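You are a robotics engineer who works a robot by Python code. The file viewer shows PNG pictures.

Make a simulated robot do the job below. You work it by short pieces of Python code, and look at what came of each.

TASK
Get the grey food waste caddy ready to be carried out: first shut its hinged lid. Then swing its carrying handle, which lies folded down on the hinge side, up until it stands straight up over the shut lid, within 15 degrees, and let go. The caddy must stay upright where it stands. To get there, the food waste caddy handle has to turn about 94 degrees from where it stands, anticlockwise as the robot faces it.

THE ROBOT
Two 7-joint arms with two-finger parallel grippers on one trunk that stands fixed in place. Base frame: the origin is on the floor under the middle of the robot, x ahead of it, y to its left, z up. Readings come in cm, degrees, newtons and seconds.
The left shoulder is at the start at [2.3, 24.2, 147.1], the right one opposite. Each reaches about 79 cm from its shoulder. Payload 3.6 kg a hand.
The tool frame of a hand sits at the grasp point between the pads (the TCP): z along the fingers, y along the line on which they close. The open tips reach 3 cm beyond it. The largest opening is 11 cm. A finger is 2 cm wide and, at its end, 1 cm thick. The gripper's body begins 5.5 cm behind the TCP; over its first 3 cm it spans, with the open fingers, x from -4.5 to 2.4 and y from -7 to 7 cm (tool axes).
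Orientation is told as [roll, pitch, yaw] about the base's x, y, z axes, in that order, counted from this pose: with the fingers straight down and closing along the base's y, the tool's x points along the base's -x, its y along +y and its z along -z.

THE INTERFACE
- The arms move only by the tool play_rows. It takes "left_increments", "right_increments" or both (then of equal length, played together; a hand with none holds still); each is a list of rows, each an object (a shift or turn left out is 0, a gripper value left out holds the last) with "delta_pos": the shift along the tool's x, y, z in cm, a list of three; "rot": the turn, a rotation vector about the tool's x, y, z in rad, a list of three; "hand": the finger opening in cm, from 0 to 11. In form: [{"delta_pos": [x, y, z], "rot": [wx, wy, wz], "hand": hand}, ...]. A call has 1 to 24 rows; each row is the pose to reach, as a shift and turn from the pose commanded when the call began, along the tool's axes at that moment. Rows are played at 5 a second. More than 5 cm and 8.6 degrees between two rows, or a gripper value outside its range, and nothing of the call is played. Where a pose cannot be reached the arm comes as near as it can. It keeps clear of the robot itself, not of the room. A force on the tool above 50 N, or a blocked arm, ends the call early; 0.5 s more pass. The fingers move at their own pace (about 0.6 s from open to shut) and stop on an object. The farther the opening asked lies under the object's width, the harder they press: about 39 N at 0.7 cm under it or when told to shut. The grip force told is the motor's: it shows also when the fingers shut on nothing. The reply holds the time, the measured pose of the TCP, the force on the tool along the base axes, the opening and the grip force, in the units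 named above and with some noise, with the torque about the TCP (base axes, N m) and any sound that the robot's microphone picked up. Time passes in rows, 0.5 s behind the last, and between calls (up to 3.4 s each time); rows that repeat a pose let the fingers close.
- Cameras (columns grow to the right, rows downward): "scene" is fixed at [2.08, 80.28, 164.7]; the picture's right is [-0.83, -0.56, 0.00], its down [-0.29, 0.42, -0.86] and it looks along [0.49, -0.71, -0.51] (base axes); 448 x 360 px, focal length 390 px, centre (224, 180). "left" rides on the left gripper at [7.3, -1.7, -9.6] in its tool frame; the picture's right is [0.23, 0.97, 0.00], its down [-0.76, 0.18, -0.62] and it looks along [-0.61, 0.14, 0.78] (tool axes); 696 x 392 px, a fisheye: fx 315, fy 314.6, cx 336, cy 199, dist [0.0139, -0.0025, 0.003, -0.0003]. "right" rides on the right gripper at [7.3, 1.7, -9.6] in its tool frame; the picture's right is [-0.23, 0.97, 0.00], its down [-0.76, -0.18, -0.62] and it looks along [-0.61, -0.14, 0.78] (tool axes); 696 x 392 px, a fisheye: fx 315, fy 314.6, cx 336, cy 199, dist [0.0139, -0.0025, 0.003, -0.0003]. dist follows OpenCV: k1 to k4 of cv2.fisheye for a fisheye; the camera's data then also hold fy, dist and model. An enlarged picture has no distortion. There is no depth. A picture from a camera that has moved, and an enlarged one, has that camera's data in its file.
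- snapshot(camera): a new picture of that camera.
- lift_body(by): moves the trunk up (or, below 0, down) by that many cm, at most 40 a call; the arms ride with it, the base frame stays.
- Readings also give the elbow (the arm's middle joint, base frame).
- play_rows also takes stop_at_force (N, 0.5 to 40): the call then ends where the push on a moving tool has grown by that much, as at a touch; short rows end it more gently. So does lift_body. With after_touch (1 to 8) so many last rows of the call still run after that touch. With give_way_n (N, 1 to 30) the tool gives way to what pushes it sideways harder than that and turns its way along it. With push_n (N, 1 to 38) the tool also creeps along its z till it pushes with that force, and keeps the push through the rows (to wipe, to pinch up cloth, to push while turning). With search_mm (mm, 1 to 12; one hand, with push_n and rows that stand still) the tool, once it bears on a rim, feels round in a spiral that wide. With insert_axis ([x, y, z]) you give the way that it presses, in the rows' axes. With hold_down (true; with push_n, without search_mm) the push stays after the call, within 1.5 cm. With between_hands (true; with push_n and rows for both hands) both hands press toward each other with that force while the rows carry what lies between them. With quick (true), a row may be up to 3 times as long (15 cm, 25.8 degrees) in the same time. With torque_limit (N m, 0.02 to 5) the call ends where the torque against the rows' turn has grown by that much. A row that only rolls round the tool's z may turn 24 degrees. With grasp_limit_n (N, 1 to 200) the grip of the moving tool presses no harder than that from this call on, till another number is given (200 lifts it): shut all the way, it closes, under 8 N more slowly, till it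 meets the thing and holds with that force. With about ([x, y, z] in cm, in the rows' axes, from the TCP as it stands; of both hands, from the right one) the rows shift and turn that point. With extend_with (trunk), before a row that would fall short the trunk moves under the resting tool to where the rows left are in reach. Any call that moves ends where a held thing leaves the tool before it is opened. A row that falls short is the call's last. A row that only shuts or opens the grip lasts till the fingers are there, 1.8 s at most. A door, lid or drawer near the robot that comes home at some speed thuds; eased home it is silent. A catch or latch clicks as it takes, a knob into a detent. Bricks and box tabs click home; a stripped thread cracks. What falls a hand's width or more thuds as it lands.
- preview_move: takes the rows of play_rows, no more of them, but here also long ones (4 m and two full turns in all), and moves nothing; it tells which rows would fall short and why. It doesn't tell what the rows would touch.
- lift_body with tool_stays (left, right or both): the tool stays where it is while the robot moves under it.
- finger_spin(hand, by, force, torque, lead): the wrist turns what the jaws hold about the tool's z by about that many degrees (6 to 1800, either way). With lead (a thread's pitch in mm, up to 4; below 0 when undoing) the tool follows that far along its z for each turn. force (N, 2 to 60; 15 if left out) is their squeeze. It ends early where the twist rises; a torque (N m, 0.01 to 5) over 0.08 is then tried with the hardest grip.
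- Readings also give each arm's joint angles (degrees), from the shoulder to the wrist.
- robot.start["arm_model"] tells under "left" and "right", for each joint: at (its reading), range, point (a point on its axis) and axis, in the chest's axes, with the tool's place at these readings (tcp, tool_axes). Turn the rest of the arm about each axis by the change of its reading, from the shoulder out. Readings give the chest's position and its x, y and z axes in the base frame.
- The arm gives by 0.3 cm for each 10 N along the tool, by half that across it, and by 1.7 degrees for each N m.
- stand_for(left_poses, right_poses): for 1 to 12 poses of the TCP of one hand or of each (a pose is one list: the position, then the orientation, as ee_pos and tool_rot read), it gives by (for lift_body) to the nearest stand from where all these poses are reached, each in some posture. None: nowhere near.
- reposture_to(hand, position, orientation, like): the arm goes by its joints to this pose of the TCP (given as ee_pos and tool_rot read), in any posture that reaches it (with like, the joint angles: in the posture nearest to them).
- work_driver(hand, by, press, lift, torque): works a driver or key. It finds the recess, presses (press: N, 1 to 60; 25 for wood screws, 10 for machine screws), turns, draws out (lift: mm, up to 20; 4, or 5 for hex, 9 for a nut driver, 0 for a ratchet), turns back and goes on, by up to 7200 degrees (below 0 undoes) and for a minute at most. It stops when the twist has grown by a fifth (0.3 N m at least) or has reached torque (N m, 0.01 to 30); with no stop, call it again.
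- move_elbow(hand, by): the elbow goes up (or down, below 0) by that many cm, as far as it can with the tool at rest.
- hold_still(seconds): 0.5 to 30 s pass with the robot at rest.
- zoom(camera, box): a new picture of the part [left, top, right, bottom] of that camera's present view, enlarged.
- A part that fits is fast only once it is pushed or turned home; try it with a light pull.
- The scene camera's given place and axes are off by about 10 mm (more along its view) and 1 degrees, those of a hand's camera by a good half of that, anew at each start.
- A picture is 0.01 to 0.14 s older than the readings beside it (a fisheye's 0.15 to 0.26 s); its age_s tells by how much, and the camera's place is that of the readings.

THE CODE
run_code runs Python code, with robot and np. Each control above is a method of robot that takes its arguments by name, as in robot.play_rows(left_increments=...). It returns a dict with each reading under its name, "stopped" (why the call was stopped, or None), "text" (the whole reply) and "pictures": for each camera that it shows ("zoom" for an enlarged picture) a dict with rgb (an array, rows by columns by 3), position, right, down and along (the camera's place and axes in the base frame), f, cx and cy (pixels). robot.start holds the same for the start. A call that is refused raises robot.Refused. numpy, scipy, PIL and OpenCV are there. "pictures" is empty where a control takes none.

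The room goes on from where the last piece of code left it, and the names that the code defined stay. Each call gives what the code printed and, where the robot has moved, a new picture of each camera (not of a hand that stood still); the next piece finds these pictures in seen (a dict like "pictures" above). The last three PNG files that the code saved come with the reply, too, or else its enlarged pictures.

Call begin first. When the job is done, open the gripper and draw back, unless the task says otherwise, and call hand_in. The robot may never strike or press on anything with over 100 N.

Request:
begin()

```text
The code runs in /workdir/runs/start0.
t: 0.0
left_ee_pos: [30.46, 39.41, 148.11]
left_tool_rot: [0.0, -0.1, 0.1]
left_force: [-0.3, 0.2, -0.6]
left_torque: [0.02, 0.0, 0.01]
left_gripper_width: 10.99
left_finger_force: 0.1
left_joint angles: [7.6, 130.8, 4.8, 113.9, 163.9, -102.1, 52.9]
left_elbow: [2.88, 47.81, 167.93]
right_ee_pos: [40.84, 3.71, 141.79]
right_tool_rot: [0.0, 0.1, 0.0]
right_force: [-0.6, 0.0, 0.3]
right_torque: [-0.04, 0.01, -0.01]
right_gripper_width: 11.02
right_finger_force: 0.1
right_joint angles: [115.4, 4.0, -97.1, 80.6, -99.4, 108.4, -139.9]
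right_elbow: [30.99, -23.57, 160.18]
trunk travel left (down, up): [-58.4, 17.9]
chest position: [0.36, 0.01, 146.99]
chest axes: [[1.0, 0.0004, -0.0094], [-0.0004, 1.0, -0.0002], [0.0094, 0.0002, 1.0]]
at 0 s; pictures: scene, right, left
```

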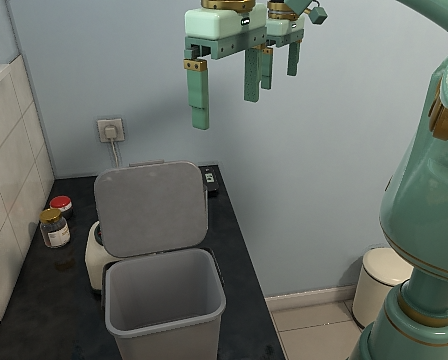

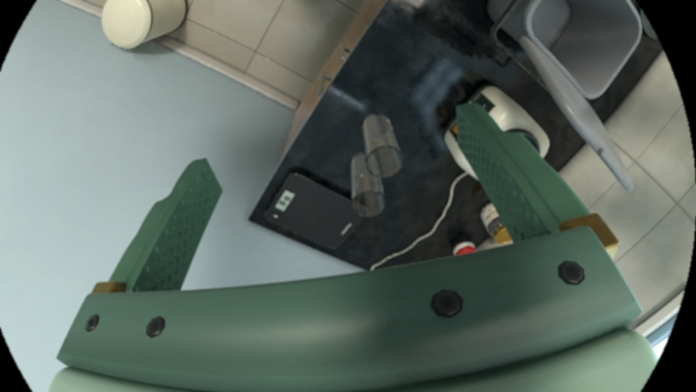

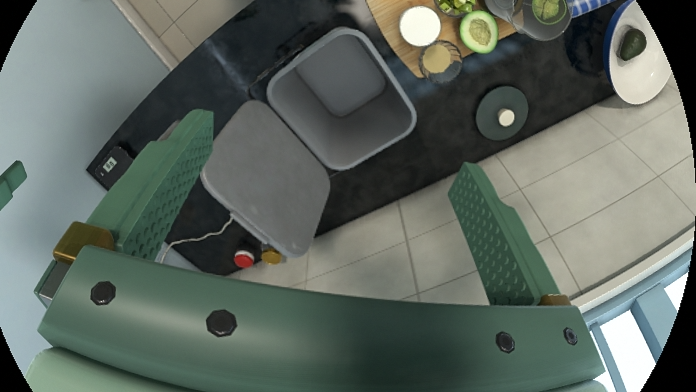

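```python
import json
s=robot.start
print(s.keys())
for k,v in s['pictures'].items():
    print(k,{a:(b if a!='rgb' else b.shape) for a,b in v.items()})
print(s['arm_model'])
r=robot.zoom(camera='scene',box=[60,140,260,360])
print({a:(b if a!='rgb' else b.shape) for a,b in r['pictures']['zoom'].items()})
r=robot.zoom(camera='left',box=[180,10,440,270])
r=robot.zoom(camera='right',box=[440,0,680,200])
```

```text
dict_keys(['stopped', 'text', 't', 'left_ee_pos', 'left_tool_rot', 'left_force', 'left_torque', 'left_gripper_width', 'left_finger_force', 'left_joint angles', 'left_elbow', 'right_ee_pos', 'right_tool_rot', 'right_force', 'right_torque', 'right_gripper_width', 'right_finger_force', 'right_joint angles', 'right_elbow', 'trunk travel left (down, up)', 'chest position', 'chest axes', 'pictures', 'arm_model'])
scene {'position': array([  2.08,  80.28, 164.7 ]), 'right': array([-0.826 , -0.5637,  0.    ]), 'down': array([-0.2859,  0.4189, -0.8618]), 'along': array([ 0.4858, -0.7119, -0.5072]), 'f': 390.0, 'cx': 224.0, 'cy': 180.0, 'age_s': 0.133, 'rgb': (360, 448, 3)}
right {'position': array([ 33.67,   5.37, 151.24]), 'right': array([0.2274, 0.9738, 0.0015]), 'down': array([ 0.762 , -0.1789,  0.6224]), 'along': array([ 0.6064, -0.1404, -0.7828]), 'f': 315.0, 'cx': 336.0, 'cy': 199.0, 'fy': 314.6, 'dist': array([ 0.0139, -0.0025,  0.003 , -0.0003]), 'model': 'fisheye', 'age_s': 0.213, 'rgb': (392, 696, 3)}
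left {'position': array([ 23.09,  37.51, 157.66]), 'right': array([-2.294e-01,  9.734e-01, -2.000e-04]), 'down': array([0.7607, 0.1793, 0.6238]), 'along': array([ 0.6073,  0.1429, -0.7816]), 'f': 315.0, 'cx': 336.0, 'cy': 199.0, 'fy': 314.6, 'dist': array([ 0.0139, -0.0025,  0.003 , -0.0003]), 'model': 'fisheye', 'age_s': 0.192, 'rgb': (392, 696, 3)}
{'left': {'at': [7.65, 130.8, 4.85, 113.93, 163.86, -102.07, 52.87], 'range': [[-66.0, 170.0], [-23.0, 147.0], [-147.0, 147.0], [2.0, 144.0], [-164.0, 164.0], [-164.0, 164.0], [-172.0, 172.0]], 'point': [[1.95, 17.34, 0.03], [1.95, 24.14, 0.03], [1.14, 31.23, 6.09], [2.09, 47.59, 20.81], [11.59, 46.25, 22.0], [29.8, 39.25, 20.37], [29.86, 39.25, 14.87]], 'axis': [[0.0, -1.0, -0.0002], [0.9911, 0.0, 0.1334], [0.0872, -0.7568, -0.6478], [0.1843, 0.6513, -0.7361], [-0.9302, 0.3575, 0.0834], [-0.695, -0.524, 0.4923], [-0.0109, -0.0005, 0.9999]], 'slides': [False, False, False, False, False, False, False], 'tcp': [30.01, 39.26, 1.37], 'tool_axes': [[-0.9999, -0.0016, -0.0109], [-0.0016, 1.0, 0.0005], [0.0109, 0.0005, -0.9999]]}, 'right': {'at': [115.42, 4.02, -97.05, 80.61, -99.37, 108.45, -139.88], 'range': [[-66.0, 170.0], [-23.0, 147.0], [-147.0, 147.0], [2.0, 144.0], [-164.0, 164.0], [-164.0, 164.0], [-172.0, 172.0]], 'point': [[1.95, -17.4, 0.02], [1.95, -24.2, 0.02], [10.38, -24.86, 4.03], [30.39, -23.51, 13.15], [35.34, -15.28, 14.34], [40.45, 3.62, 14.14], [40.49, 3.63, 8.64]], 'axis': [[0.0, -1.0, -0.0002], [0.4296, 0.0002, -0.903], [0.9008, -0.0703, 0.4285], [-0.4185, 0.1223, 0.8999], [0.261, 0.9653, -0.0098], [-0.5537, 0.6628, -0.5042], [0.0084, 0.0009, -1.0]], 'slides': [False, False, False, False, False, False, False], 'tcp': [40.61, 3.64, -4.86], 'tool_axes': [[-1.0, 0.0003, -0.0084], [0.0002, 1.0, 0.0009], [0.0084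, 0.0009, -1.0]]}}
{'position': array([  2.08,  80.28, 164.7 ]), 'right': array([-0.826 , -0.5637,  0.    ]), 'down': array([-0.2859,  0.4189, -0.8618]), 'along': array([ 0.4858, -0.7119, -0.5072]), 'f': 638.3, 'cx': 328.7, 'cy': 65.5, 'age_s': 0.133, 'rgb': (360, 448, 3)}
at 0 s; pictures: 002_zoom.png, 003_zoom.png, 004_zoom.png
```

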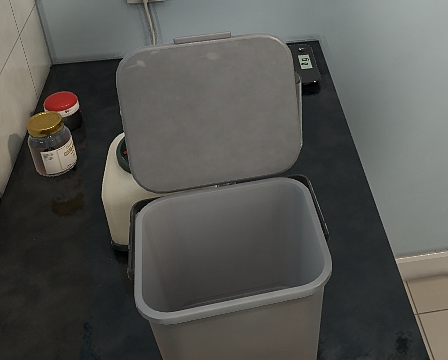

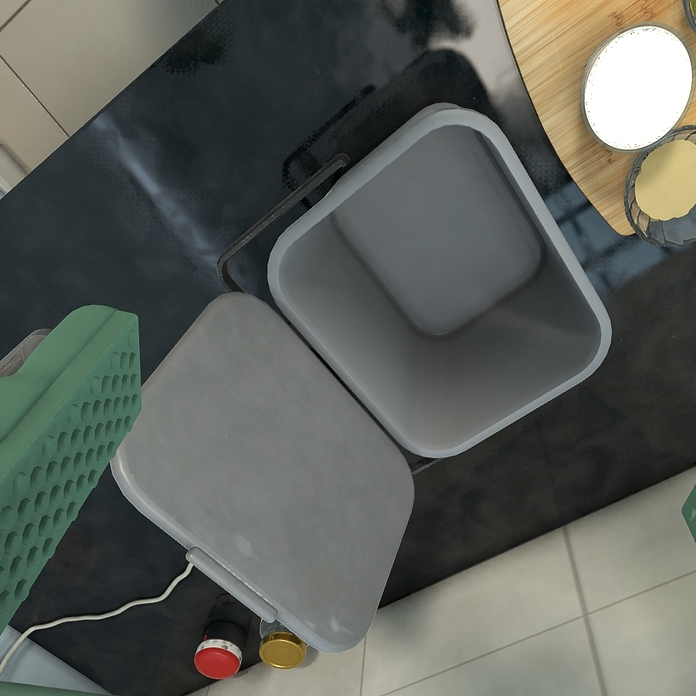

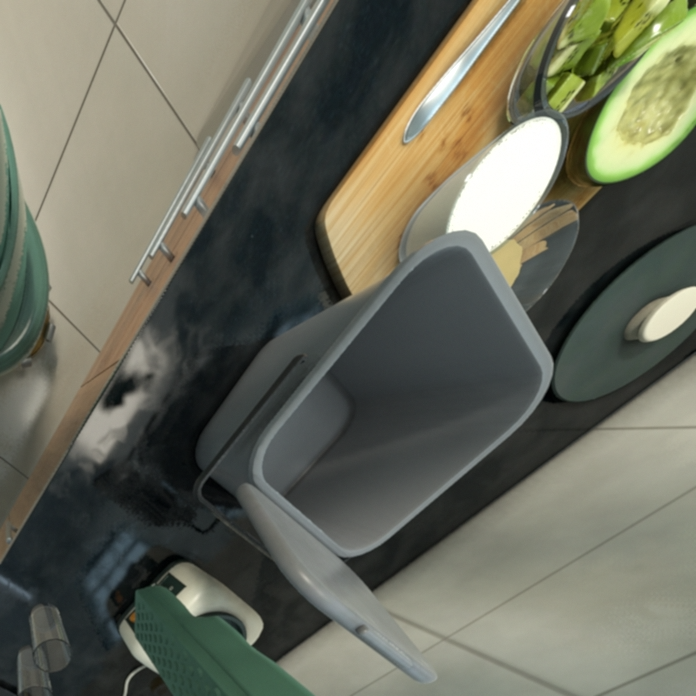

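```python
import cv2
from scipy.spatial.transform import Rotation as Rot
from PIL import Image, ImageDraw
np.set_printoptions(precision=2,suppress=True)
def ray(p,u,v):
    if p.get('model')=='fisheye':
        K=np.array([[p['f'],0,p['cx']],[0,p['fy'],p['cy']],[0,0,1.]])
        xd=(u-p['cx'])/p['f']; yd=(v-p['cy'])/p['fy']
        td=np.hypot(xd,yd); th=td; k=p['dist']
        for i in range(20):
            th=td/(1+k[0]*th**2+k[1]*th**4+k[2]*th**6+k[3]*th**8)
        d=np.array([xd/max(td,1e-9)*np.sin(th),yd/max(td,1e-9)*np.sin(th),np.cos(th)])
    else:
        d=np.array([(u-p['cx'])/p['f'],(v-p['cy'])/p.get('fy',p['f']),1.])
    d=d[0]*np.array(p['right'])+d[1]*np.array(p['down'])+d[2]*np.array(p['along'])
    return np.array(p['position'],float),d/np.linalg.norm(d)
def proj(p,X):
    X=np.atleast_2d(X)-np.array(p['position'])
    x=X@p['right'];y=X@p['down'];z=X@p['along']
    if p.get('model')=='fisheye':
        r=np.hypot(x,y);th=np.arctan2(r,z);k=p['dist']
        td=th*(1+k[0]*th**2+k[1]*th**4+k[2]*th**6+k[3]*th**8)
        return np.c_[p['cx']+p['f']*td*x/r,p['cy']+p['fy']*td*y/r]
    return np.c_[p['cx']+p['f']*x/z,p['cy']+p.get('fy',p['f'])*y/z]
def tri(obs):
    A=np.zeros((3,3));b=np.zeros(3);rs=[]
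    for p,u,v in obs:
        o,d=ray(p,u,v);M=np.eye(3)-np.outer(d,d);A+=M;b+=M@o;rs.append((o,M))
    X=np.linalg.solve(A,b)
    return X,[round(float(np.linalg.norm(M@(X-o))),2) for o,M in rs]
def atz(p,u,v,z):
    o,d=ray(p,u,v);return o+d*(z-o[2])/d[2]
def Z(cam,box): return robot.zoom(camera=cam,box=box)['pictures']['zoom']
zs=Z('scene',[60,140,260,360]); zl=Z('left',[180,10,440,270]); zr=Z('right',[440,0,680,200])
print('tab end1',tri([(zs,174,39),(zl,272,618)]))
print('tab end2',tri([(zs,231,33),(zl,190,550)]))
print('pivot near',tri([(zs,327,236),(zl,345,158),(zr,302,358)]))
print('red cap',tri([(zs,61,101),(zl,217,660)]))
print('gold cap',tri([(zs,45,122),(zl,282,650)]))
for n,(u,v) in {'a':(440,108),'b':(612,340),'c':(425,457),'d':(269,275)}.items():
    print(n,atz(zl,u,v,115))
```

```text
tab end1 (array([ 54.84,  35.43, 129.  ]), [0.06, 0.06])
tab end2 (array([ 50.27,  30.54, 129.08]), [0.0, 0.0])
pivot near (array([ 33.98,  34.29, 107.73]), [0.25, 0.41, 0.49])
red cap (array([97.77, 27.07, 99.19]), [0.37, 0.37])
gold cap (array([ 89.65,  35.24, 102.62]), [0.29, 0.29])
a [ 28.52  39.51 115.  ]
b [ 38.7   53.64 115.  ]
c [ 50.41  43.8  115.  ]
d [ 39.59  31.39 115.  ]
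at 0 s; pictures: 005_zoom.png, 006_zoom.png, 007_zoom.png
```

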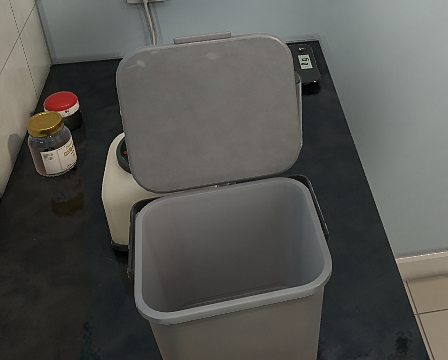

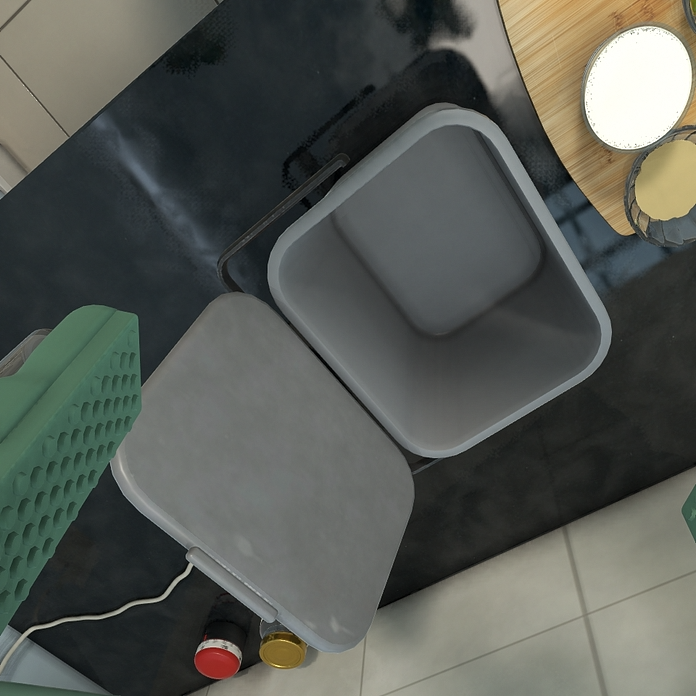

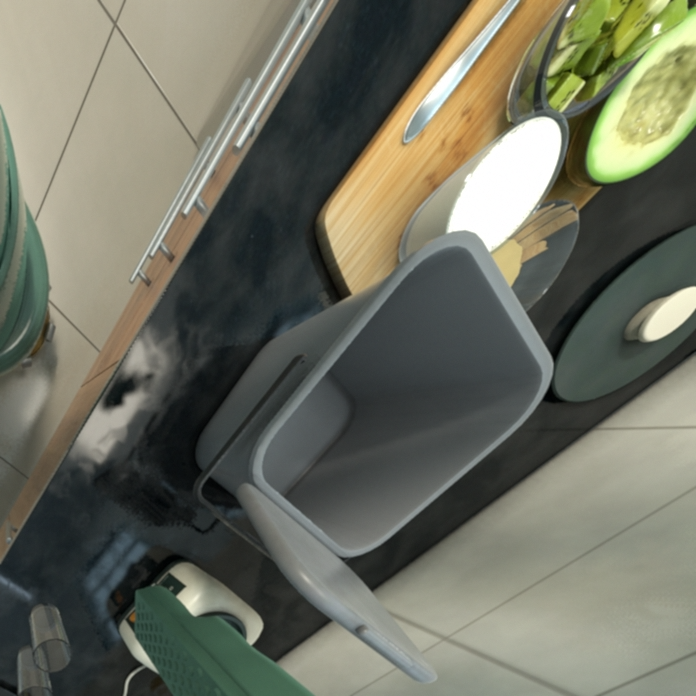

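```python
from scipy.optimize import least_squares
P={'s':(zs,[(136,215),(135,260),(136,295),(145,311),(165,318),(240,303),(310,288),(327,275),(331,262),(320,225),(308,190),(295,179),(280,177),(220,187),(160,198),(143,205)]),
'l':(zl,[(440,108),(470,110),(497,130),(550,222),(605,315),(611,340),(597,372),(530,412),(455,455),(425,457),(405,446),(335,372),(275,303),(268,275),(280,242),(350,177),(415,120)]),
'r':(zr,[(465,232),(482,242),(515,300),(548,357),(552,375),(545,395),(460,473),(365,552),(345,556),(300,522),(258,487),(251,470),(258,442),(330,355),(410,262),(440,238)])}
def sd(q,a,b,r):
    d=np.abs(q)-np.array([a-r,b-r])
    return np.linalg.norm(np.maximum(d,0))+min(max(d),0)-r
def res(x):
    cx,cy,z,yaw,a,b,r=x;o=[]
    c,s_=np.cos(yaw),np.sin(yaw)
    for k,(p,pts) in P.items():
        for u,v in pts:
            X=atz(p,u,v,z)[:2]-[cx,cy]
            o.append(sd(np.array([c*X[0]+s_*X[1],-s_*X[0]+c*X[1]]),a,b,r))
    return o
f=least_squares(res,[40,42,112,0.8,10,8,3]);print(f.x,np.degrees(f.x[3]),np.array(f.fun))
# counter edge
for u,v in [(0,198),(220,0)]: print(atz(zl,u,v,90))
for u,v in [(320,42),(420,355)]: print(atz(zs,u,v,90))
```

```text
[ 41.55  42.83 110.2    0.86  10.53   9.17   3.41] 49.417435200090466 [-0.06 -0.07 -0.13 -0.36 -0.11  0.    0.03 -0.11 -0.02  0.17  0.23  0.14
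  0.07  0.09 -0.    0.12  0.29  0.33  0.38  0.31  0.32  0.24  0.2  -0.03
 -0.2  -0.48 -0.51 -0.24 -0.27 -0.36 -0.1   0.18  0.28 -0.41 -0.13 -0.2
 -0.27 -0.06  0.26  0.1   0.37  0.37  0.28  0.25  0.2   0.21 -0.18 -0.55
 -0.57]
[47.86  3.23 90.  ]
[28.55 22.13 90.  ]
[ 81.83 -32.78  90.  ]
[21.88 30.16 90.  ]
at 0 s; pictures: none, as the robot has not moved
```

```python
R0=np.diag([-1.,1,-1])
def rpy2R(r): return Rot.from_euler('xyz',r,degrees=True).as_matrix()@R0
def R2rpy(R): return Rot.from_matrix(R@R0.T).as_euler('xyz',degrees=True)
last=dict(robot.start)
def upd(r):
    global last
    for k,v in r.items():
        if k not in('pictures',): last[k]=v
    return r
def pose(h): return np.array(last[h+'_ee_pos'],float),rpy2R(last[h+'_tool_rot'])
def brief(r,h):
    print(h,'t',r.get('t'),'pos',r.get(h+'_ee_pos'),'rot',r.get(h+'_tool_rot'),'F',r.get(h+'_force'),'T',r.get(h+'_torque'),'w',r.get(h+'_gripper_width'),'gf',r.get(h+'_finger_force'),'stop',r.get('stopped'))
    for l in r['text'].split('\n'):
        if any(w in l.lower() for w in('sound','heard','short','click','thud','microph')): print('  !!',l)
def rows_to(h,poses,hand=None):
    p0,Rr=pose(h);rows=[]
    for i,(p,R) in enumerate(poses):
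        row={'delta_pos':(Rr.T@(np.array(p)-p0)).tolist(),'rot':Rot.from_matrix(Rr.T@R).as_rotvec().tolist()}
        if hand is not None: row['hand']=float(hand)
        rows.append(row)
    return rows
def interp(p0,Ra,p1,Rb,ds=3.0,da=6.0):
    rv=Rot.from_matrix(Ra.T@Rb).as_rotvec()
    n=int(max(1,np.ceil(np.linalg.norm(p1-p0)/ds),np.ceil(np.degrees(np.linalg.norm(rv))/da)))
    return [(p0+(p1-p0)*i/n,Ra@Rot.from_rotvec(rv*i/n).as_matrix()) for i in range(1,n+1)]
def play(h,poses,hand=None,**kw):
    r=None
    for i in range(0,len(poses),24):
        r=upd(robot.play_rows(**{h+'_increments':rows_to(h,poses[i:i+24],hand)},**kw));brief(r,h)
        if r['stopped']: break
    return r
def goto(h,p,R=None,hand=None,ds=3.0,da=6.0,**kw):
    p0,Ra=pose(h)
    if R is None:R=Ra
    return play(h,interp(p0,Ra,np.array(p,float),R,ds,da),hand,**kw)
def prev(h,poses):
    r=robot.preview_move(**{h+'_increments':rows_to(h,poses)});print(r['text']);return r
C=np.array([41.55,42.83,0]);ya=np.radians(49.4)
U=np.array([np.cos(ya),np.sin(ya),0]);W=np.array([np.sin(ya),-np.cos(ya),0]);ZZ=np.array([0,0,1.])
def B(u,w,z): return C+u*U+w*W+z*ZZ
def toC(X): X=np.array(X)-C;return np.array([X@U,X@W,X[2]])
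def Rzx(z,x):
    z=np.array(z,float);z/=np.linalg.norm(z);x=np.array(x,float);x-=z*(x@z);x/=np.linalg.norm(x);return np.c_[x,np.cross(z,x),z]
Z('scene',[110,150,190,200]);Z('left',[215,200,295,270]);Z('right',[550,120,650,200])
```

```text
at 0 s; pictures: 008_zoom.png, 009_zoom.png, 010_zoom.png
```

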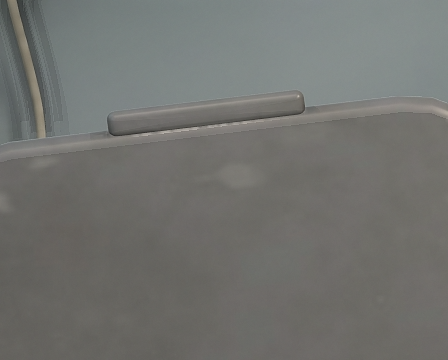

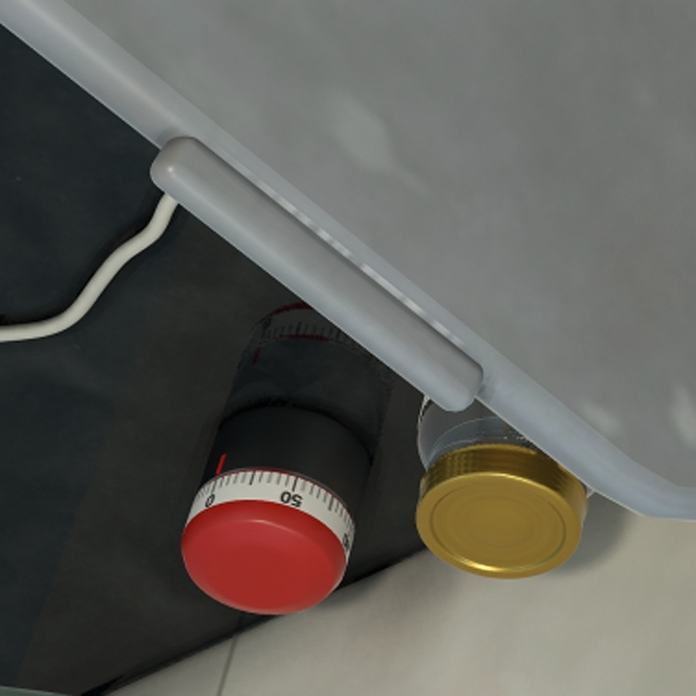

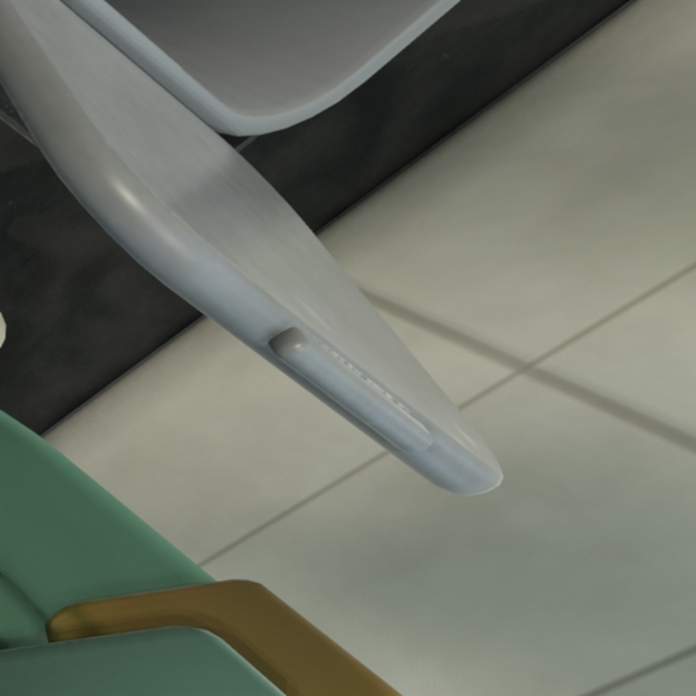

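```python
r=prev('right',[(np.array([42,-10,138.]),rpy2R([0,0,70]))])
r=prev('left',[(B(-14,8,141),rpy2R([0,0,49.4]))])
```

```text
right hand would fall short: row 1 (row 1: joint 7 at its end (1 is at the shoulder); short by 7.3 cm and 37.0 degrees; another posture of the arm reaches the last pose; with extend_with the robot looks for a place from which the rows are in reach)
every row is in reach
at 0 s; pictures: scene
```

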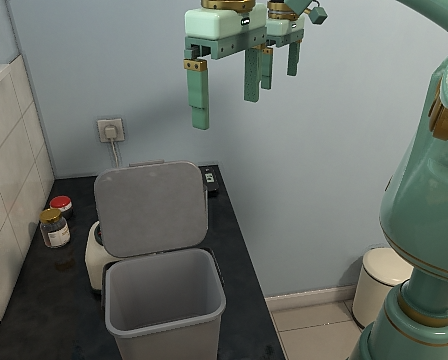

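```python
prev('right',[(np.array([42,-12,142.]),rpy2R([0,0,10]))])
goto('right',[42,-12,142.],rpy2R([0,0,10]))
goto('left',B(-14,8,141),rpy2R([0,0,49.4]))
print(last['left_joint angles'],last['left_elbow'])
```

```text
every row is in reach
right t 2.4 pos [42.0, -11.99, 141.92] rot [0.0, 0.2, 10.0] F [0.5, -0.1, -0.4] T [0.02, -0.01, 0.02] w 11.02 gf 0.1 stop None
left t 4.7 pos [38.3, 26.74, 141.04] rot [0.2, 0.1, 49.6] F [1.4, -0.3, 1.3] T [0.03, 0.03, -0.03] w 10.99 gf 0.0 stop None
[-28.5, 137.3, 35.1, 112.3, 152.2, -86.5, 117.5] [16.25, 43.8, 167.04]
at 5 s; pictures: scene, right, left
```

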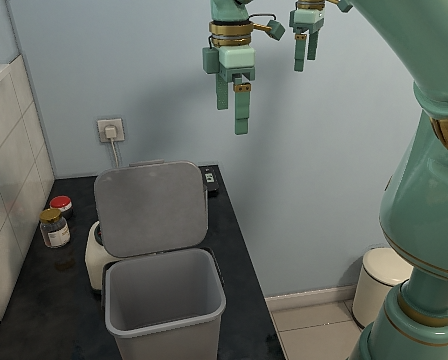

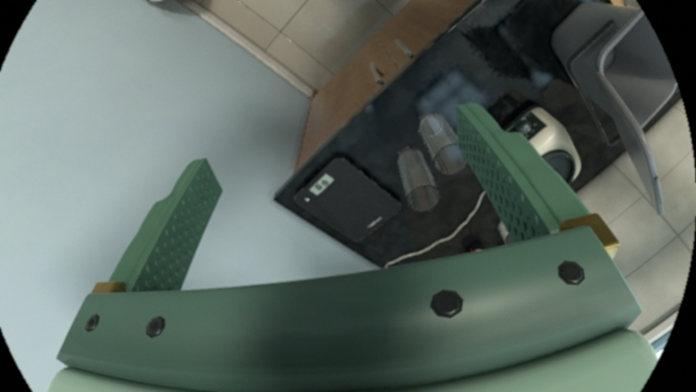

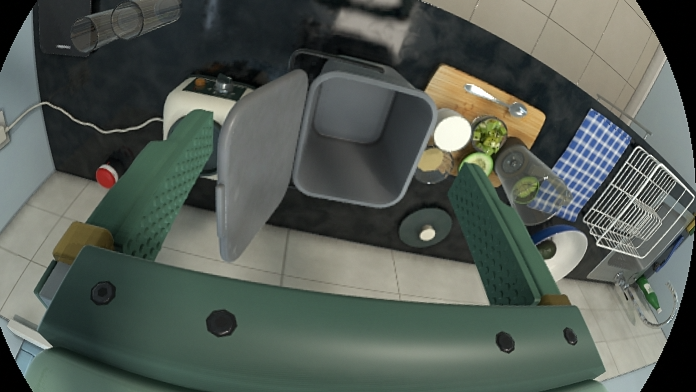

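```python
zl2=Z('left',[200,30,450,270]); zr2=Z('right',[540,0,696,220]); zl3=Z('left',[270,30,410,130])
```

```text
at 5 s; pictures: 018_zoom.png, 019_zoom.png, 020_zoom.png
```

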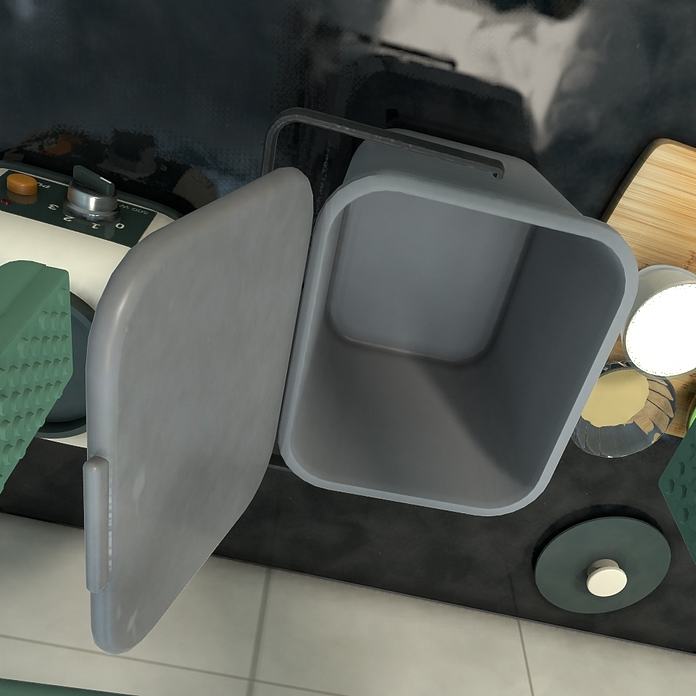

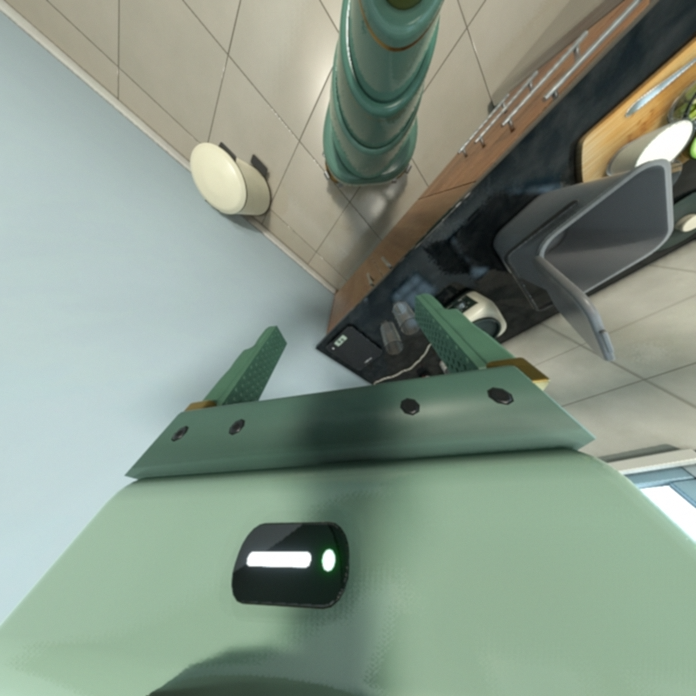

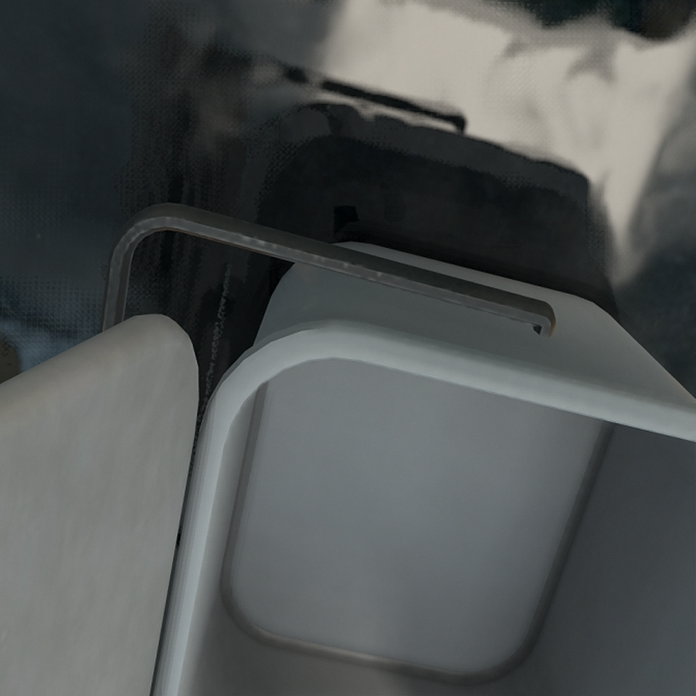

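```python
P['l2']=(zl2,[(400,177),(490,197),(590,220),(625,245),(638,280),(628,325),(585,410),(540,495),(500,516),(400,503),(320,487),(288,465),(278,435),(295,335),(315,230),(335,192),(370,177)])
f=least_squares(res,[40,42,112,0.8,10,8,3]);print(f.x,np.degrees(f.x[3]),np.std(f.fun))
Pall=dict(P);P={k:Pall[k] for k in('l','l2')}
f=least_squares(res,[40,42,112,0.8,10,8,3]);print(f.x,np.degrees(f.x[3]),np.std(f.fun));P=Pall
for n,o in {'tabnear':[(zs,230,33),(zl,191,554),(zl2,95,466)],'tabfar':[(zs,175,39),(zl,272,617),(zl2,95,586)],'pivot':[(zs,327,236),(zl,345,158),(zr,302,358),(zl2,498,166)],'corner':[(zl,222,268),(zr,199,490),(zl2,281,118)]}.items():
    X,e=tri(o);print(n,X,toC(X),e)
H=np.array([9.3,110.6])
def lidpt(a,r,n=0,u=0):
    a=np.radians(a) # a: opening angle, n: along the lid's outer normal
    return B(u,H[0]-r*np.cos(a)+n*np.sin(a),H[1]+r*np.sin(a)+n*np.cos(a))
def Rt(t): # fingers down, tilted toward +W by t
    t=np.radians(t);return Rzx(np.sin(t)*W-np.cos(t)*ZZ,-U)
ps=[(lidpt(107,26),Rt(-10)),(lidpt(107,20),Rt(-10))]+[(lidpt(a,21),Rt(t)) for a,t in[(90,0),(70,15),(50,30),(30,45),(15,55),(0,60)]]
prev('left',ps)
```

```text
[ 41.65  42.66 110.01   0.86  10.6    9.29   3.69] 49.35499019040102 0.3416271911363399
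[ 42.12  43.29 107.84   0.87  11.18   9.81   4.34] 49.61196488399113 0.12044637059749169
tabnear [ 51.43  29.95 128.38] [ -3.34  15.88 128.38] [0.31, 0.47, 0.34]
tabfar [ 55.69  34.9  128.37] [  3.18  15.89 128.37] [0.26, 0.51, 0.34]
pivot [ 34.15  33.96 107.35] [-11.55   0.16 107.35] [0.21, 0.68, 0.58, 0.81]
corner [ 43.63  26.45 106.41] [-11.08  12.23 106.41] [0.48, 0.49, 0.73]
left hand would fall short: row 1, 2 (row 1: joint 1, 2 at its end (1 is at the shoulder); short by 1.4 cm and 1.0 degrees; another posture of the arm reaches the last pose; with extend_with the robot looks for a place from which the rows are in reach)
at 5 s; pictures: scene
```

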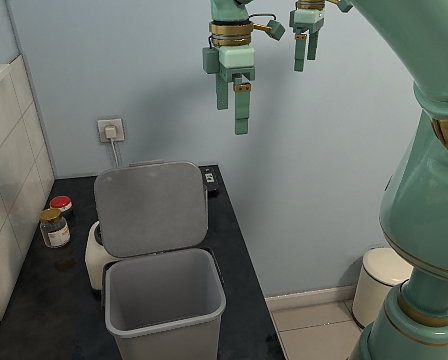

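```python
AM=robot.start['arm_model']
def fk(h,q,chest=None,full=False):
    m=AM[h];R=np.eye(3);t=np.zeros(3);pts=[]
    for i in range(7):
        a=np.array(m['axis'][i]);a=a/np.linalg.norm(a);p=np.array(m['point'][i])
        pts.append(R@p+t)
        Ri=Rot.from_rotvec(a*np.radians(q[i]-m['at'][i])).as_matrix()
        t=R@(p-Ri@p)+t;R=R@Ri
    cp=np.array(last['chest position']) if chest is None else np.array(chest);cR=np.array(last['chest axes']).T
    T=np.array(m['tool_axes']).T
    out=(cp+cR@(R@np.array(m['tcp'])+t),cR@R@T)
    if full: return out+(np.array([cp+cR@p for p in pts]),)
    return out
p,R=fk('left',last['left_joint angles']);print(p,R2rpy(R),pose('left')[0])
def ik(h,p,R,q0,chest=None,w=0.002):
    rg=np.array(AM[h]['range']);q0=np.clip(q0,rg[:,0]+1,rg[:,1]-1)
    def e(q):
        pp,RR=fk(h,q,chest);return np.r_[pp-p,30*Rot.from_matrix(RR@R.T).as_rotvec(),w*(q-q0)]
    s=least_squares(e,q0,bounds=(rg[:,0],rg[:,1]),max_nfev=60)
    return s.x,np.linalg.norm(s.fun[:6])
def sols(h,p,R,n=25,chest=None):
    rg=np.array(AM[h]['range']);out=[]
    for i in range(n):
        q,e=ik(h,p,R,np.random.uniform(rg[:,0],rg[:,1])*0.8,chest)
        if e<0.3: out.append((min((q-rg[:,0]).min(),(rg[:,1]-q).min()),q))
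    out.sort(key=lambda x:-x[0]);return out
for pp in (ps[1],ps[-1]):
    print('--')
    for m,q in sols('left',*pp)[:10]: print(round(m),q.round(),fk('left',q,full=True)[2][3])
```

```text
[ 38.23  26.69 141.06] [ 0.01  0.11 49.6 ] [ 38.3   26.74 141.04]
--
31 [ 105.   36. -115.   65. -111.  110. -141.] [ 28.54  40.41 152.4 ]
28 [  99.   38. -103.   65.  136. -117.  115.] [ 28.52  41.02 150.13]
24 [  83.   37.  -72.   65.  130. -140.  129.] [ 28.7   40.82 144.38]
23 [ 106.   36. -118.   65.  141. -107.  109.] [ 28.55  40.18 153.01]
22 [  82.   37.  -70.   65.  130. -142.  130.] [ 28.73  40.7  143.94]
22 [ 107.   35. -120.   65.  142. -106.  108.] [ 28.56  40.   153.42]
16 [  79.   36.  -64.   65.  130. -148.  134.] [ 28.81  40.31 142.77]
10 [ 115.   30. -137.   65.  -87.   95. -139.] [ 28.73  38.04 156.54]
7 [ 71. -16.  46.  65.  49. 155. 124.] [ 31.79  17.54 138.61]
5 [  70.  -15.   44.   65.    7. -159.   81.] [ 31.76  17.92 138.2 ]
--
57 [ 31.  88. -87.  82.   9.  52. 115.] [  4.5   55.18 143.69]
55 [ -0.  88. -54.  82.   7.  51. 117.] [  4.    55.17 143.35]
42 [   0.   21.   55.   82.  115. -122.   47.] [  3.86  37.29 118.64]
38 [   2.   19.   56.   82.  115. -126.   48.] [  4.69  36.75 118.46]
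34 [-32.  85. -18.  82.  -1.  50. 123.] [  2.61  55.07 142.29]
34 [-22.  42.  30.  82. 130. -80.  28.] [ -3.89  45.99 125.48]
27 [-27.  48.  25.  82. 137. -72.  22.] [ -4.42  48.11 128.06]
18 [  72.   87. -129.   82.   12.   52.  113.] [  5.17  55.17 144.11]
13 [  76.   27.  134.   82.   -6. -140.  -18.] [ 27.88  39.98 138.27]
13 [ -15.   34.   38.   82. -112.   93.  159.] [ -2.28  43.04 122.49]
at 5 s; pictures: none, as the robot has not moved
```

```python
def track(h,path,q,chest=None):
    rg=np.array(AM[h]['range']);mm=999;ms=0;me=0;qs=[]
    for p,R in path:
        q2,e=ik(h,p,R,q,chest,w=0.01);ms=max(ms,abs(q2-q).max()) if qs else 0;q=q2;me=max(me,e);qs.append(q)
        mm=min(mm,(q-rg[:,0]).min(),(rg[:,1]-q).min())
    return round(mm),round(ms),round(me,2),qs
def dense(ps,ds=3,da=6):
    o=[ps[0]]
    for a,b in zip(ps[:-1],ps[1:]): o+=interp(a[0],a[1],b[0],b[1],ds,da)
    return o
ps=[(lidpt(107,27),Rt(0)),(lidpt(107,20),Rt(0))]+[(lidpt(a,21),Rt(t)) for a,t in[(90,8),(70,20),(50,35),(30,48),(15,55),(0,60)]]
path=dense(ps)
for m,q in sols('left',*path[0],n=30)[:14]:
    t=track('left',path,q);print(t[:3],q.round(),t[3][-1].round(),fk('left',t[3][-1],full=True)[2][3])
```

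```text
(0, 35, np.float64(6.34)) [ 107.   39. -103.   66. -114.  113. -142.] [ 148.  137. -147.  100. -100.   67. -172.] [ -7.31  46.6  127.47]
(0, 29, np.float64(4.81)) [  91.   39.  -73.   66.  133. -134.  125.] [ 114.  109. -147.   95.  164.  -43.   -1.] [ -4.78  54.06 141.25]
(0, 36, np.float64(6.34)) [ 105.   39. -100.   66. -118.  115. -143.] [ 148.  137. -147.  100. -100.   67. -172.] [ -7.31  46.6  127.47]
(0, 19, np.float64(6.34)) [ 116.   36. -122.   66.  -97.  102. -139.] [ 148.  137. -147.  100. -100.   67. -172.] [ -7.31  46.6  127.47]
(0, 17, np.float64(0.03)) [ 121.  -16.  132.   66. -104.  -90.   42.] [  88.   39.  147.   82.  -42. -114.  -40.] [ 25.52  44.87 143.47]
(0, 21, np.float64(0.04)) [ 124.  -12.  141.   66. -114.  -86.   44.] [  88.   39.  147.   82.  -42. -114.  -40.] [ 25.52  44.87 143.47]
(0, 7, np.float64(0.0)) [  83.  -19.   57.   66.   -6. -152.   72.] [  68.   20.  125.   82.   25. -160.    6.] [ 27.87  37.25 134.5 ]
(4, 7, np.float64(0.01)) [ 80. -17.  51.  66.  45. 160. 119.] [ 70.  22. 128.  82.  65. 153.  48.] [ 27.99  38.02 135.65]
(1, 6, np.float64(0.0)) [  87.  -21.   65.   66.  -21. -142.   63.] [  68.   21.  126.   82.   24. -160.    5.] [ 27.88  37.32 134.62]
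(1, 9, np.float64(0.01)) [-60. 146.  49.  66. 151. -96.  99.] [-27.  49.  24.  82. 137. -71.  21.] [ -4.44  48.33 128.34]
(0, 10, np.float64(6.34)) [ 126.   28. -147.   66.  -70.   88. -141.] [ 148.  137. -147.  100. -100.   67. -172.] [ -7.31  46.6  127.47]
(0, 9, np.float64(0.01)) [ -66.  143.   62.   66.  145. -104.  106.] [-28.  51.  23.  82. 140. -68.  19.] [ -4.46  48.94 129.18]
(0, 8, np.float64(0.01)) [-59. 147.  47.  66. 152. -95.  98.] [-26.  48.  25.  82. 136. -72.  22.] [ -4.41  48.03 127.95]
(0, 7, np.float64(0.01)) [ 80. -17.  50.  66.  43. 164. 116.] [ 70.  22. 127.  82.  65. 155.  47.] [ 27.97  37.82 135.35]
at 5 s; pictures: none, as the robot has not moved
```

```python
def ikm(h,p,R,q0,chest=None,w=0.02):
    rg=np.array(AM[h]['range']);q0=np.clip(q0,rg[:,0]+.5,rg[:,1]-.5)
    def e(q):
        pp,RR=fk(h,q,chest);m=np.minimum(q-rg[:,0],rg[:,1]-q)
        return np.r_[10*(pp-p),300*Rot.from_matrix(RR@R.T).as_rotvec(),w*(q-q0),0.05*np.maximum(0,35-m)]
    s=least_squares(e,q0,bounds=(rg[:,0],rg[:,1]),max_nfev=25)
    return s.x,np.linalg.norm(s.fun[:6])/10
def trackm(h,path,q,chest=None):
    rg=np.array(AM[h]['range']);mm=999;ms=0;me=0;qs=[]
    for p,R in path:
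        q2,e=ikm(h,p,R,q,chest);ms=max(ms,abs(q2-q).max()) if qs else 0;q=q2;me=max(me,e);qs.append(q)
        mm=min(mm,(q-rg[:,0]).min(),(rg[:,1]-q).min())
        if e>1: break
    return round(mm),round(ms),round(float(me),2),qs
def Rtp(t,ph,flip=1):
    t=np.radians(t);ph=np.radians(ph);d=np.sin(t)*W-np.cos(t)*ZZ
    z=np.cos(ph)*d+np.sin(ph)*U;x=np.sin(ph)*d-np.cos(ph)*U
    return Rzx(z,flip*x)
import time
t0=time.time()
for ph in(25,45):
  for dz in(0,-12):
    ch=np.array(last['chest position'])+[0,0,dz]
    ps=[(lidpt(107,27),Rtp(0,ph))]+[(lidpt(a,21),Rtp(t,ph)) for a,t in[(107,0),(90,8),(70,20),(50,35),(30,48),(15,55),(0,60)]]
    print('ph',ph,'dz',dz);seenq=[]
    for m,q in sols('left',*ps[0],n=10,chest=ch):
        if any(abs(q-k).max()<50 for k in seenq):continue
        seenq.append(q)
        t=trackm('left',ps,q,ch)
        if t[2]<1: print('  ',t[:3],t[3][0].round(),t[3][-1].round(),fk('left',t[3][-1],ch,full=True)[2][3])
print(time.time()-t0)
```

```text
ph 25 dz 0
   (4, 32, 0.0) [  62.  -19.   26.   87.    2. -142.   68.] [  73.   17.  135.  100.   28. -143.  -16.] [ 29.67  35.01 136.29]
   (2, 38, 0.0) [-54. 145.  46.  87. 120. -86. 119.] [-26.  24.  39. 100. 102. -57.  29.] [ -8.17  38.43 121.21]
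   (0, 37, 0.72) [ -54.  145.   46.   87. -110.   86. -111.] [ -38.   39.   28.  101.  -90.   34. -172.] [-10.22  44.72 127.05]
   (4, 37, 0.0) [ 62. -19.  26.  87.  71. 142. 137.] [ 73.  17. 135. 100.  95. 143.  51.] [ 29.67  35.15 136.44]
ph 25 dz -12
   (17, 31, 0.0) [ 110.   38.  -87.   77.  127. -136.  133.] [ 108.  122. -130.  117.  119.  -17.   31.] [-11.12  51.68 128.71]
   (0, 25, 0.0) [  84.  -23.   38.   77.  -15. -143.   62.] [ 102.   23.  128.  117.   -4. -134.  -33.] [ 30.02  38.2  139.04]
   (1, 29, 0.0) [ -48.  146.   56.   77. -114.  106. -130.] [ -38.   36.   47.  117. -109.   55. -156.] [-10.82  44.33 115.03]
   (0, 26, 0.0) [ 83. -22.  36.  77.  52. 147. 127.] [103.  23. 128. 117.  77. 133.  48.] [ 29.86  38.44 139.34]
   (1, 30, 0.0) [ -49.  146.   57.   77.  132. -107.  117.] [-24.  26.  50. 117. 100. -75.  56.] [ -7.29  39.9  109.74]
   (0, 32, 0.0) [ 140.  -23.  142.   77. -132.  -68.   43.] [ 117.   33.  133.  117.  -29. -110.  -56.] [ 25.59  42.98 144.22]
ph 45 dz 0
   (4, 40, 0.02) [ 47.  -3.  -2.  98.  88. 140. 154.] [ 63.  -0. 130. 108. 141. 134.  74.] [ 29.    26.26 130.72]
   (1, 41, 0.01) [-56. 146.  47.  98.  99. -94. 140.] [-40.  34.  22. 108.  33.  -9.  80.] [-11.98  42.49 126.08]
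   (9, 31, 0.0) [  48.  -10.    5.   98.    2. -131.   70.] [-24.   9.  39. 108.  77. -39.  30.] [ -8.49  31.07 118.46]
ph 45 dz -12
   (5, 32, 0.0) [ 122.   39. -108.   92.  110. -120.  136.] [ 117.  128. -141.  127.    2.  -22.  141.] [-12.71  49.75 125.15]
   (6, 39, 0.01) [  67.  -15.   11.   92.   -0. -141.   67.] [ -2.  -2.  61. 127.  77. -87.  51.] [  2.13  25.79 103.74]
   (2, 72, 0.01) [ -48.  145.   55.   92.  112. -106.  131.] [ 116.  128. -141.  127.    0.  -22.  143.] [-12.62  49.91 125.43]
   (6, 35, 0.0) [ 66. -12.   8.  92.  70. 146. 135.] [ 56. -10. 105. 127. 140. 146.  96.] [ 27.57  21.71 116.61]
13.663166284561157
at 5 s; pictures: none, as the robot has not moved
```

```python
t0=time.time()
def search(h,ps,dz,n=8,thr=12,tag=''):
    ch=np.array(last['chest position'])+[0,0,dz];seenq=[];out=[]
    for m,q in sols(h,*ps[0],n=n,chest=ch):
        if any(abs(q-k).max()<50 for k in seenq):continue
        seenq.append(q)
        t=trackm(h,ps,q,ch)
        if t[2]<0.3 and t[0]>=thr:
            print(h,tag,'dz',dz,t[:3],t[3][0].round(),t[3][-1].round(),'elb',fk(h,t[3][0],ch,full=True)[2][3],fk(h,t[3][-1],ch,full=True)[2][3]);out.append(t)
    return out
for ph in(0,30):
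  for dz in(10,0,-12):
    ps=[(lidpt(107,27),Rtp(0,ph,-1))]+[(lidpt(a,21),Rtp(t,ph,-1)) for a,t in[(107,0),(90,8),(70,20),(50,35),(30,48),(15,55),(0,60)]]
    search('left',ps,dz,tag=f'flip ph{ph}')
for ph in(45,60):
  for fl in(1,-1):
   for dz in(-10,-22):
    ps=[(lidpt(107,27,u=-2),Rtp(-17,ph,fl))]+[(lidpt(a,21,u=-2),Rtp(min(90-a,80),ph,fl)) for a in[107,90,70,50,30,15,0]]
    search('right',ps,dz,tag=f'fl{fl} ph{ph}')
print(time.time()-t0)
```

```text
left flip ph0 dz 10 (35, 64, 0.0) [  96.   40. -103.   69. -113.   99.   46.] [  37.   69. -107.   58.   20.   64.  -79.] elb [ 27.86  42.19 158.75] [  9.7   52.33 145.59]
left flip ph0 dz 0 (25, 38, 0.0) [  94.   39.  -79.   66. -139.  129.   30.] [  58.   88. -115.   82.   11.   52.  -66.] elb [ 28.19  41.67 149.17] [  4.89  55.17 143.94]
left flip ph0 dz 0 (24, 42, 0.0) [ 117.   36. -123.   66.  -95.  101.   41.] [  58.   88. -115.   82.   11.   52.  -66.] elb [ 27.07  40.35 157.32] [  4.91  55.17 143.95]
left flip ph30 dz 10 (23, 72, 0.0) [  76.   43.  -76.   91.   89. -119.  -47.] [  31.   73. -104.   81.  -73.  -56.   82.] elb [ 26.48  43.24 151.33] [  7.56  53.18 146.6 ]
left flip ph30 dz -12 (14, 29, 0.0) [ 123.   38. -108.   81.  124. -118.  -54.] [  95.  118. -126.  120.   74.    1. -109.] elb [ 25.09  40.96 148.43] [ -9.87  52.85 132.46]
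left flip ph30 dz -12 (14, 29, 0.0) [ 127.   36. -115.   81. -128.  112.   50.] [  95.  118. -126.  120. -105.   -1.   71.] elb [ 24.52  40.47 149.92] [ -9.87  52.85 132.46]
25.015403032302856
at 5 s; pictures: none, as the robot has not moved
```

```python
goto('left',B(-12,2,149))
pt=B(-6,6,147);Rg=Rtp(0,0,-1)
q,e=ikm('left',pt,Rg,np.array([105,40,-90,70,-125,120,35.]));print(q,e,R2rpy(Rg))
r=upd(robot.reposture_to(hand='left',position=pt.tolist(),orientation=R2rpy(Rg).tolist(),like=q.tolist()));brief(r,'left');print(last['left_joint angles'],last['left_elbow'],last['chest position'])
```

```text
left t 6.6 pos [35.46, 32.49, 149.03] rot [-0.1, 0.2, 49.5] F [-0.1, 0.4, 0.2] T [0.06, -0.03, -0.02] w 10.99 gf 0.1 stop None
[ 124.86   57.08 -102.3    93.65 -119.75  133.58   37.24] 0.0005844406051800481 [   0.     0.  -130.6]
left t 12.3 pos [42.21, 34.27, 147.04] rot [-0.1, -0.1, -130.6] F [0.4, -0.1, -0.4] T [0.02, 0.01, -0.03] w 10.99 gf 0.0 stop None
[126.0, 57.0, -103.5, 93.7, -118.7, 133.0, 37.5] [18.31, 48.87, 157.41] [0.37, -0.03, 146.87]
at 12 s; pictures: scene, left
```

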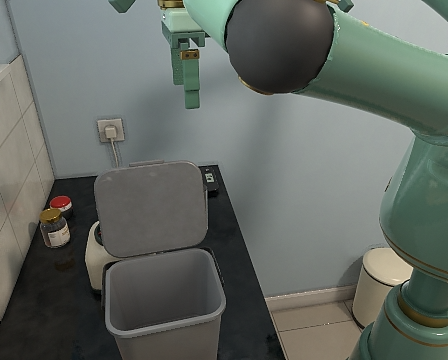

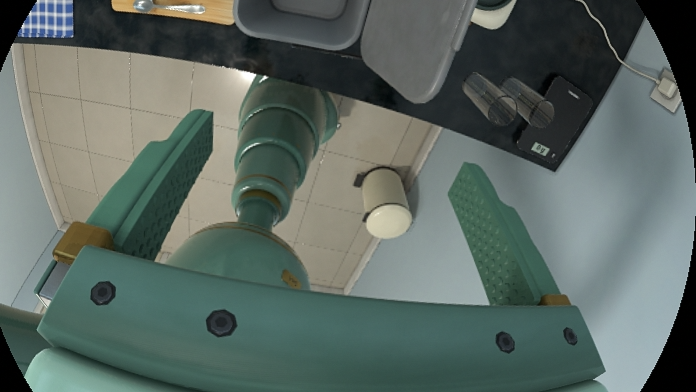

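```python
Rg=Rtp(0,0,-1)
prev('left',[(B(0,15,137),Rg)])
goto('left',B(0,15,137),Rg)
print(last['left_joint angles'],last['left_elbow'])
zl4=Z('left',[200,0,460,200])
ps=[(lidpt(a,21),Rtp(t,0,-1)) for a,t in[(107,0),(90,8),(70,20),(50,35),(30,48),(15,55),(0,60)]]
r=prev('left',ps)
```

```text
every row is in reach
left t 13.8 pos [53.09, 32.97, 136.99] rot [-0.2, -0.2, -130.8] F [0.7, 0.0, 0.2] T [0.0, -0.01, 0.01] w 10.99 gf 0.1 stop None
[106.9, 43.1, -101.1, 70.5, -117.1, 115.7, 37.5] [26.11, 43.07, 153.27]
every row is in reach
at 14 s; pictures: scene, left, 028_zoom.png
```

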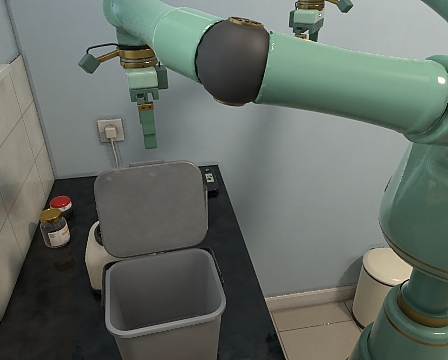

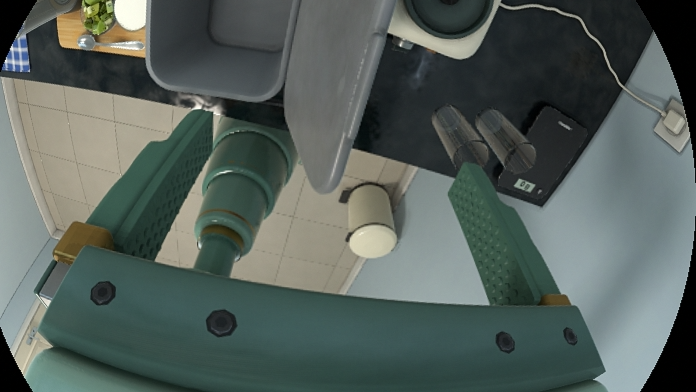

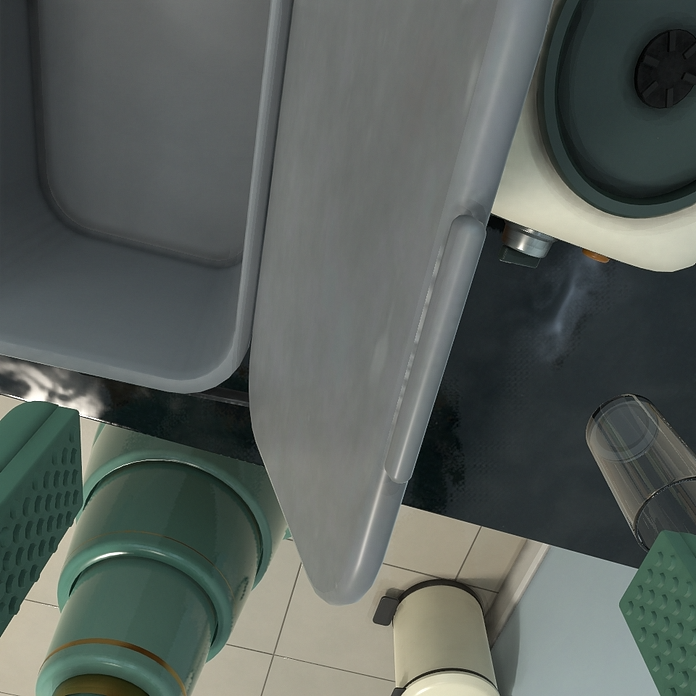

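```python
for n,o in {'tabnear':[(zl,191,554),(zl2,95,466),(zl4,400,477)],'tabfar':[(zl,272,617),(zl2,95,586),(zl4,468,226)]}.items():
    X,e=tri(o);print(n,X,toC(X),e)
Pall['l4']=(zl4,[(0,355),(100,376),(180,393),(215,386),(240,364),(251,325),(265,220),(280,100),(293,0)])
P={k:Pall[k] for k in('l','l2','l4')}
f=least_squares(res,[40,42,112,0.8,10,8,3]);print(f.x,np.degrees(f.x[3]),np.std(f.fun),toC(f.x[:3]))
P={k:Pall[k] for k in('l','l2','l4','s')}
f=least_squares(res,[40,42,112,0.8,10,8,3]);print(f.x,np.degrees(f.x[3]),np.std(f.fun),toC(f.x[:3]))
# check scene camera against known fingertip
p,R=pose('left')
print(proj(seen['scene'],[p+R@[0,5.5,3],p+R@[0,-5.5,3],p+R@[0,-6.5,3]]))
zs4=Z('scene',[110,110,190,180])
print(proj(zs4,[p+R@[a,b,3] for a in(-1,1) for b in (-6.5,-5.5,5.5,6.5)]))
print(proj(seen['left'],[p+R@[a,b,3] for a in(-1,1) for b in (-5.5,5.5)]))
```

```text
tabnear [ 52.86  30.22 126.87] [ -2.21  16.79 126.87] [0.21, 0.21, 0.12]
tabfar [ 57.43  35.53 126.7 ] [  4.79  16.81 126.7 ] [0.33, 0.22, 0.16]
[ 42.38  43.67 106.97   0.86  11.28   9.94   4.25] 49.505588989542105 0.24143852336986787 [  1.18   0.08 106.97]
[ 41.94  42.72 109.42   0.86  10.49   9.51   3.73] 49.271024934983515 0.5688217386145717 [  0.17   0.37 109.42]
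[[140.34 127.36]
 [145.15 150.5 ]
 [145.65 152.91]]
[[231.07 217.21]
 [228.14 204.89]
 [200.08  86.63]
 [197.85  77.23]
 [171.97 224.11]
 [169.74 211.64]
 [148.36  91.91]
 [146.66  82.41]]
[[215.83 156.11]
 [432.1  197.22]
 [216.99 118.5 ]
 [448.   165.78]]
at 14 s; pictures: 031_zoom.png
```

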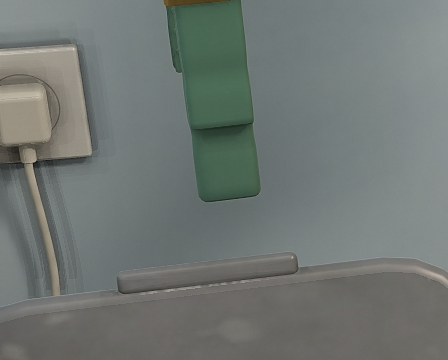

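```python
views=[]
def grab(h='left',scene=True):
    r=upd(robot.hold_still(seconds=0.6))
    p=robot.snapshot(camera=h)['pictures'][h]
    sc=robot.snapshot(camera='scene')['pictures']['scene'] if scene else None
    v=dict(p=p,pose=pose(h),sc=sc,w=last[h+'_gripper_width']);views.append(v);return v
grab()
pl=[(B(8,12,138),Rtp(0,-15,-1)),(B(6,2,138),Rtp(10,-20,-1)),(B(4,-6,134),Rtp(25,-20,-1)),(B(2,-8,126),Rtp(40,-15,-1)),(B(4,-2,137),Rtp(15,-10,-1))]
r=prev('left',pl)
```

```text
left hand would fall short: row 1 (row 1: the arm is stretched; short by 0.6 cm and 1.0 degrees; another posture of the arm reaches the last pose; with extend_with the robot looks for a place from which the rows are in reach)
at 14 s; pictures: scene
```

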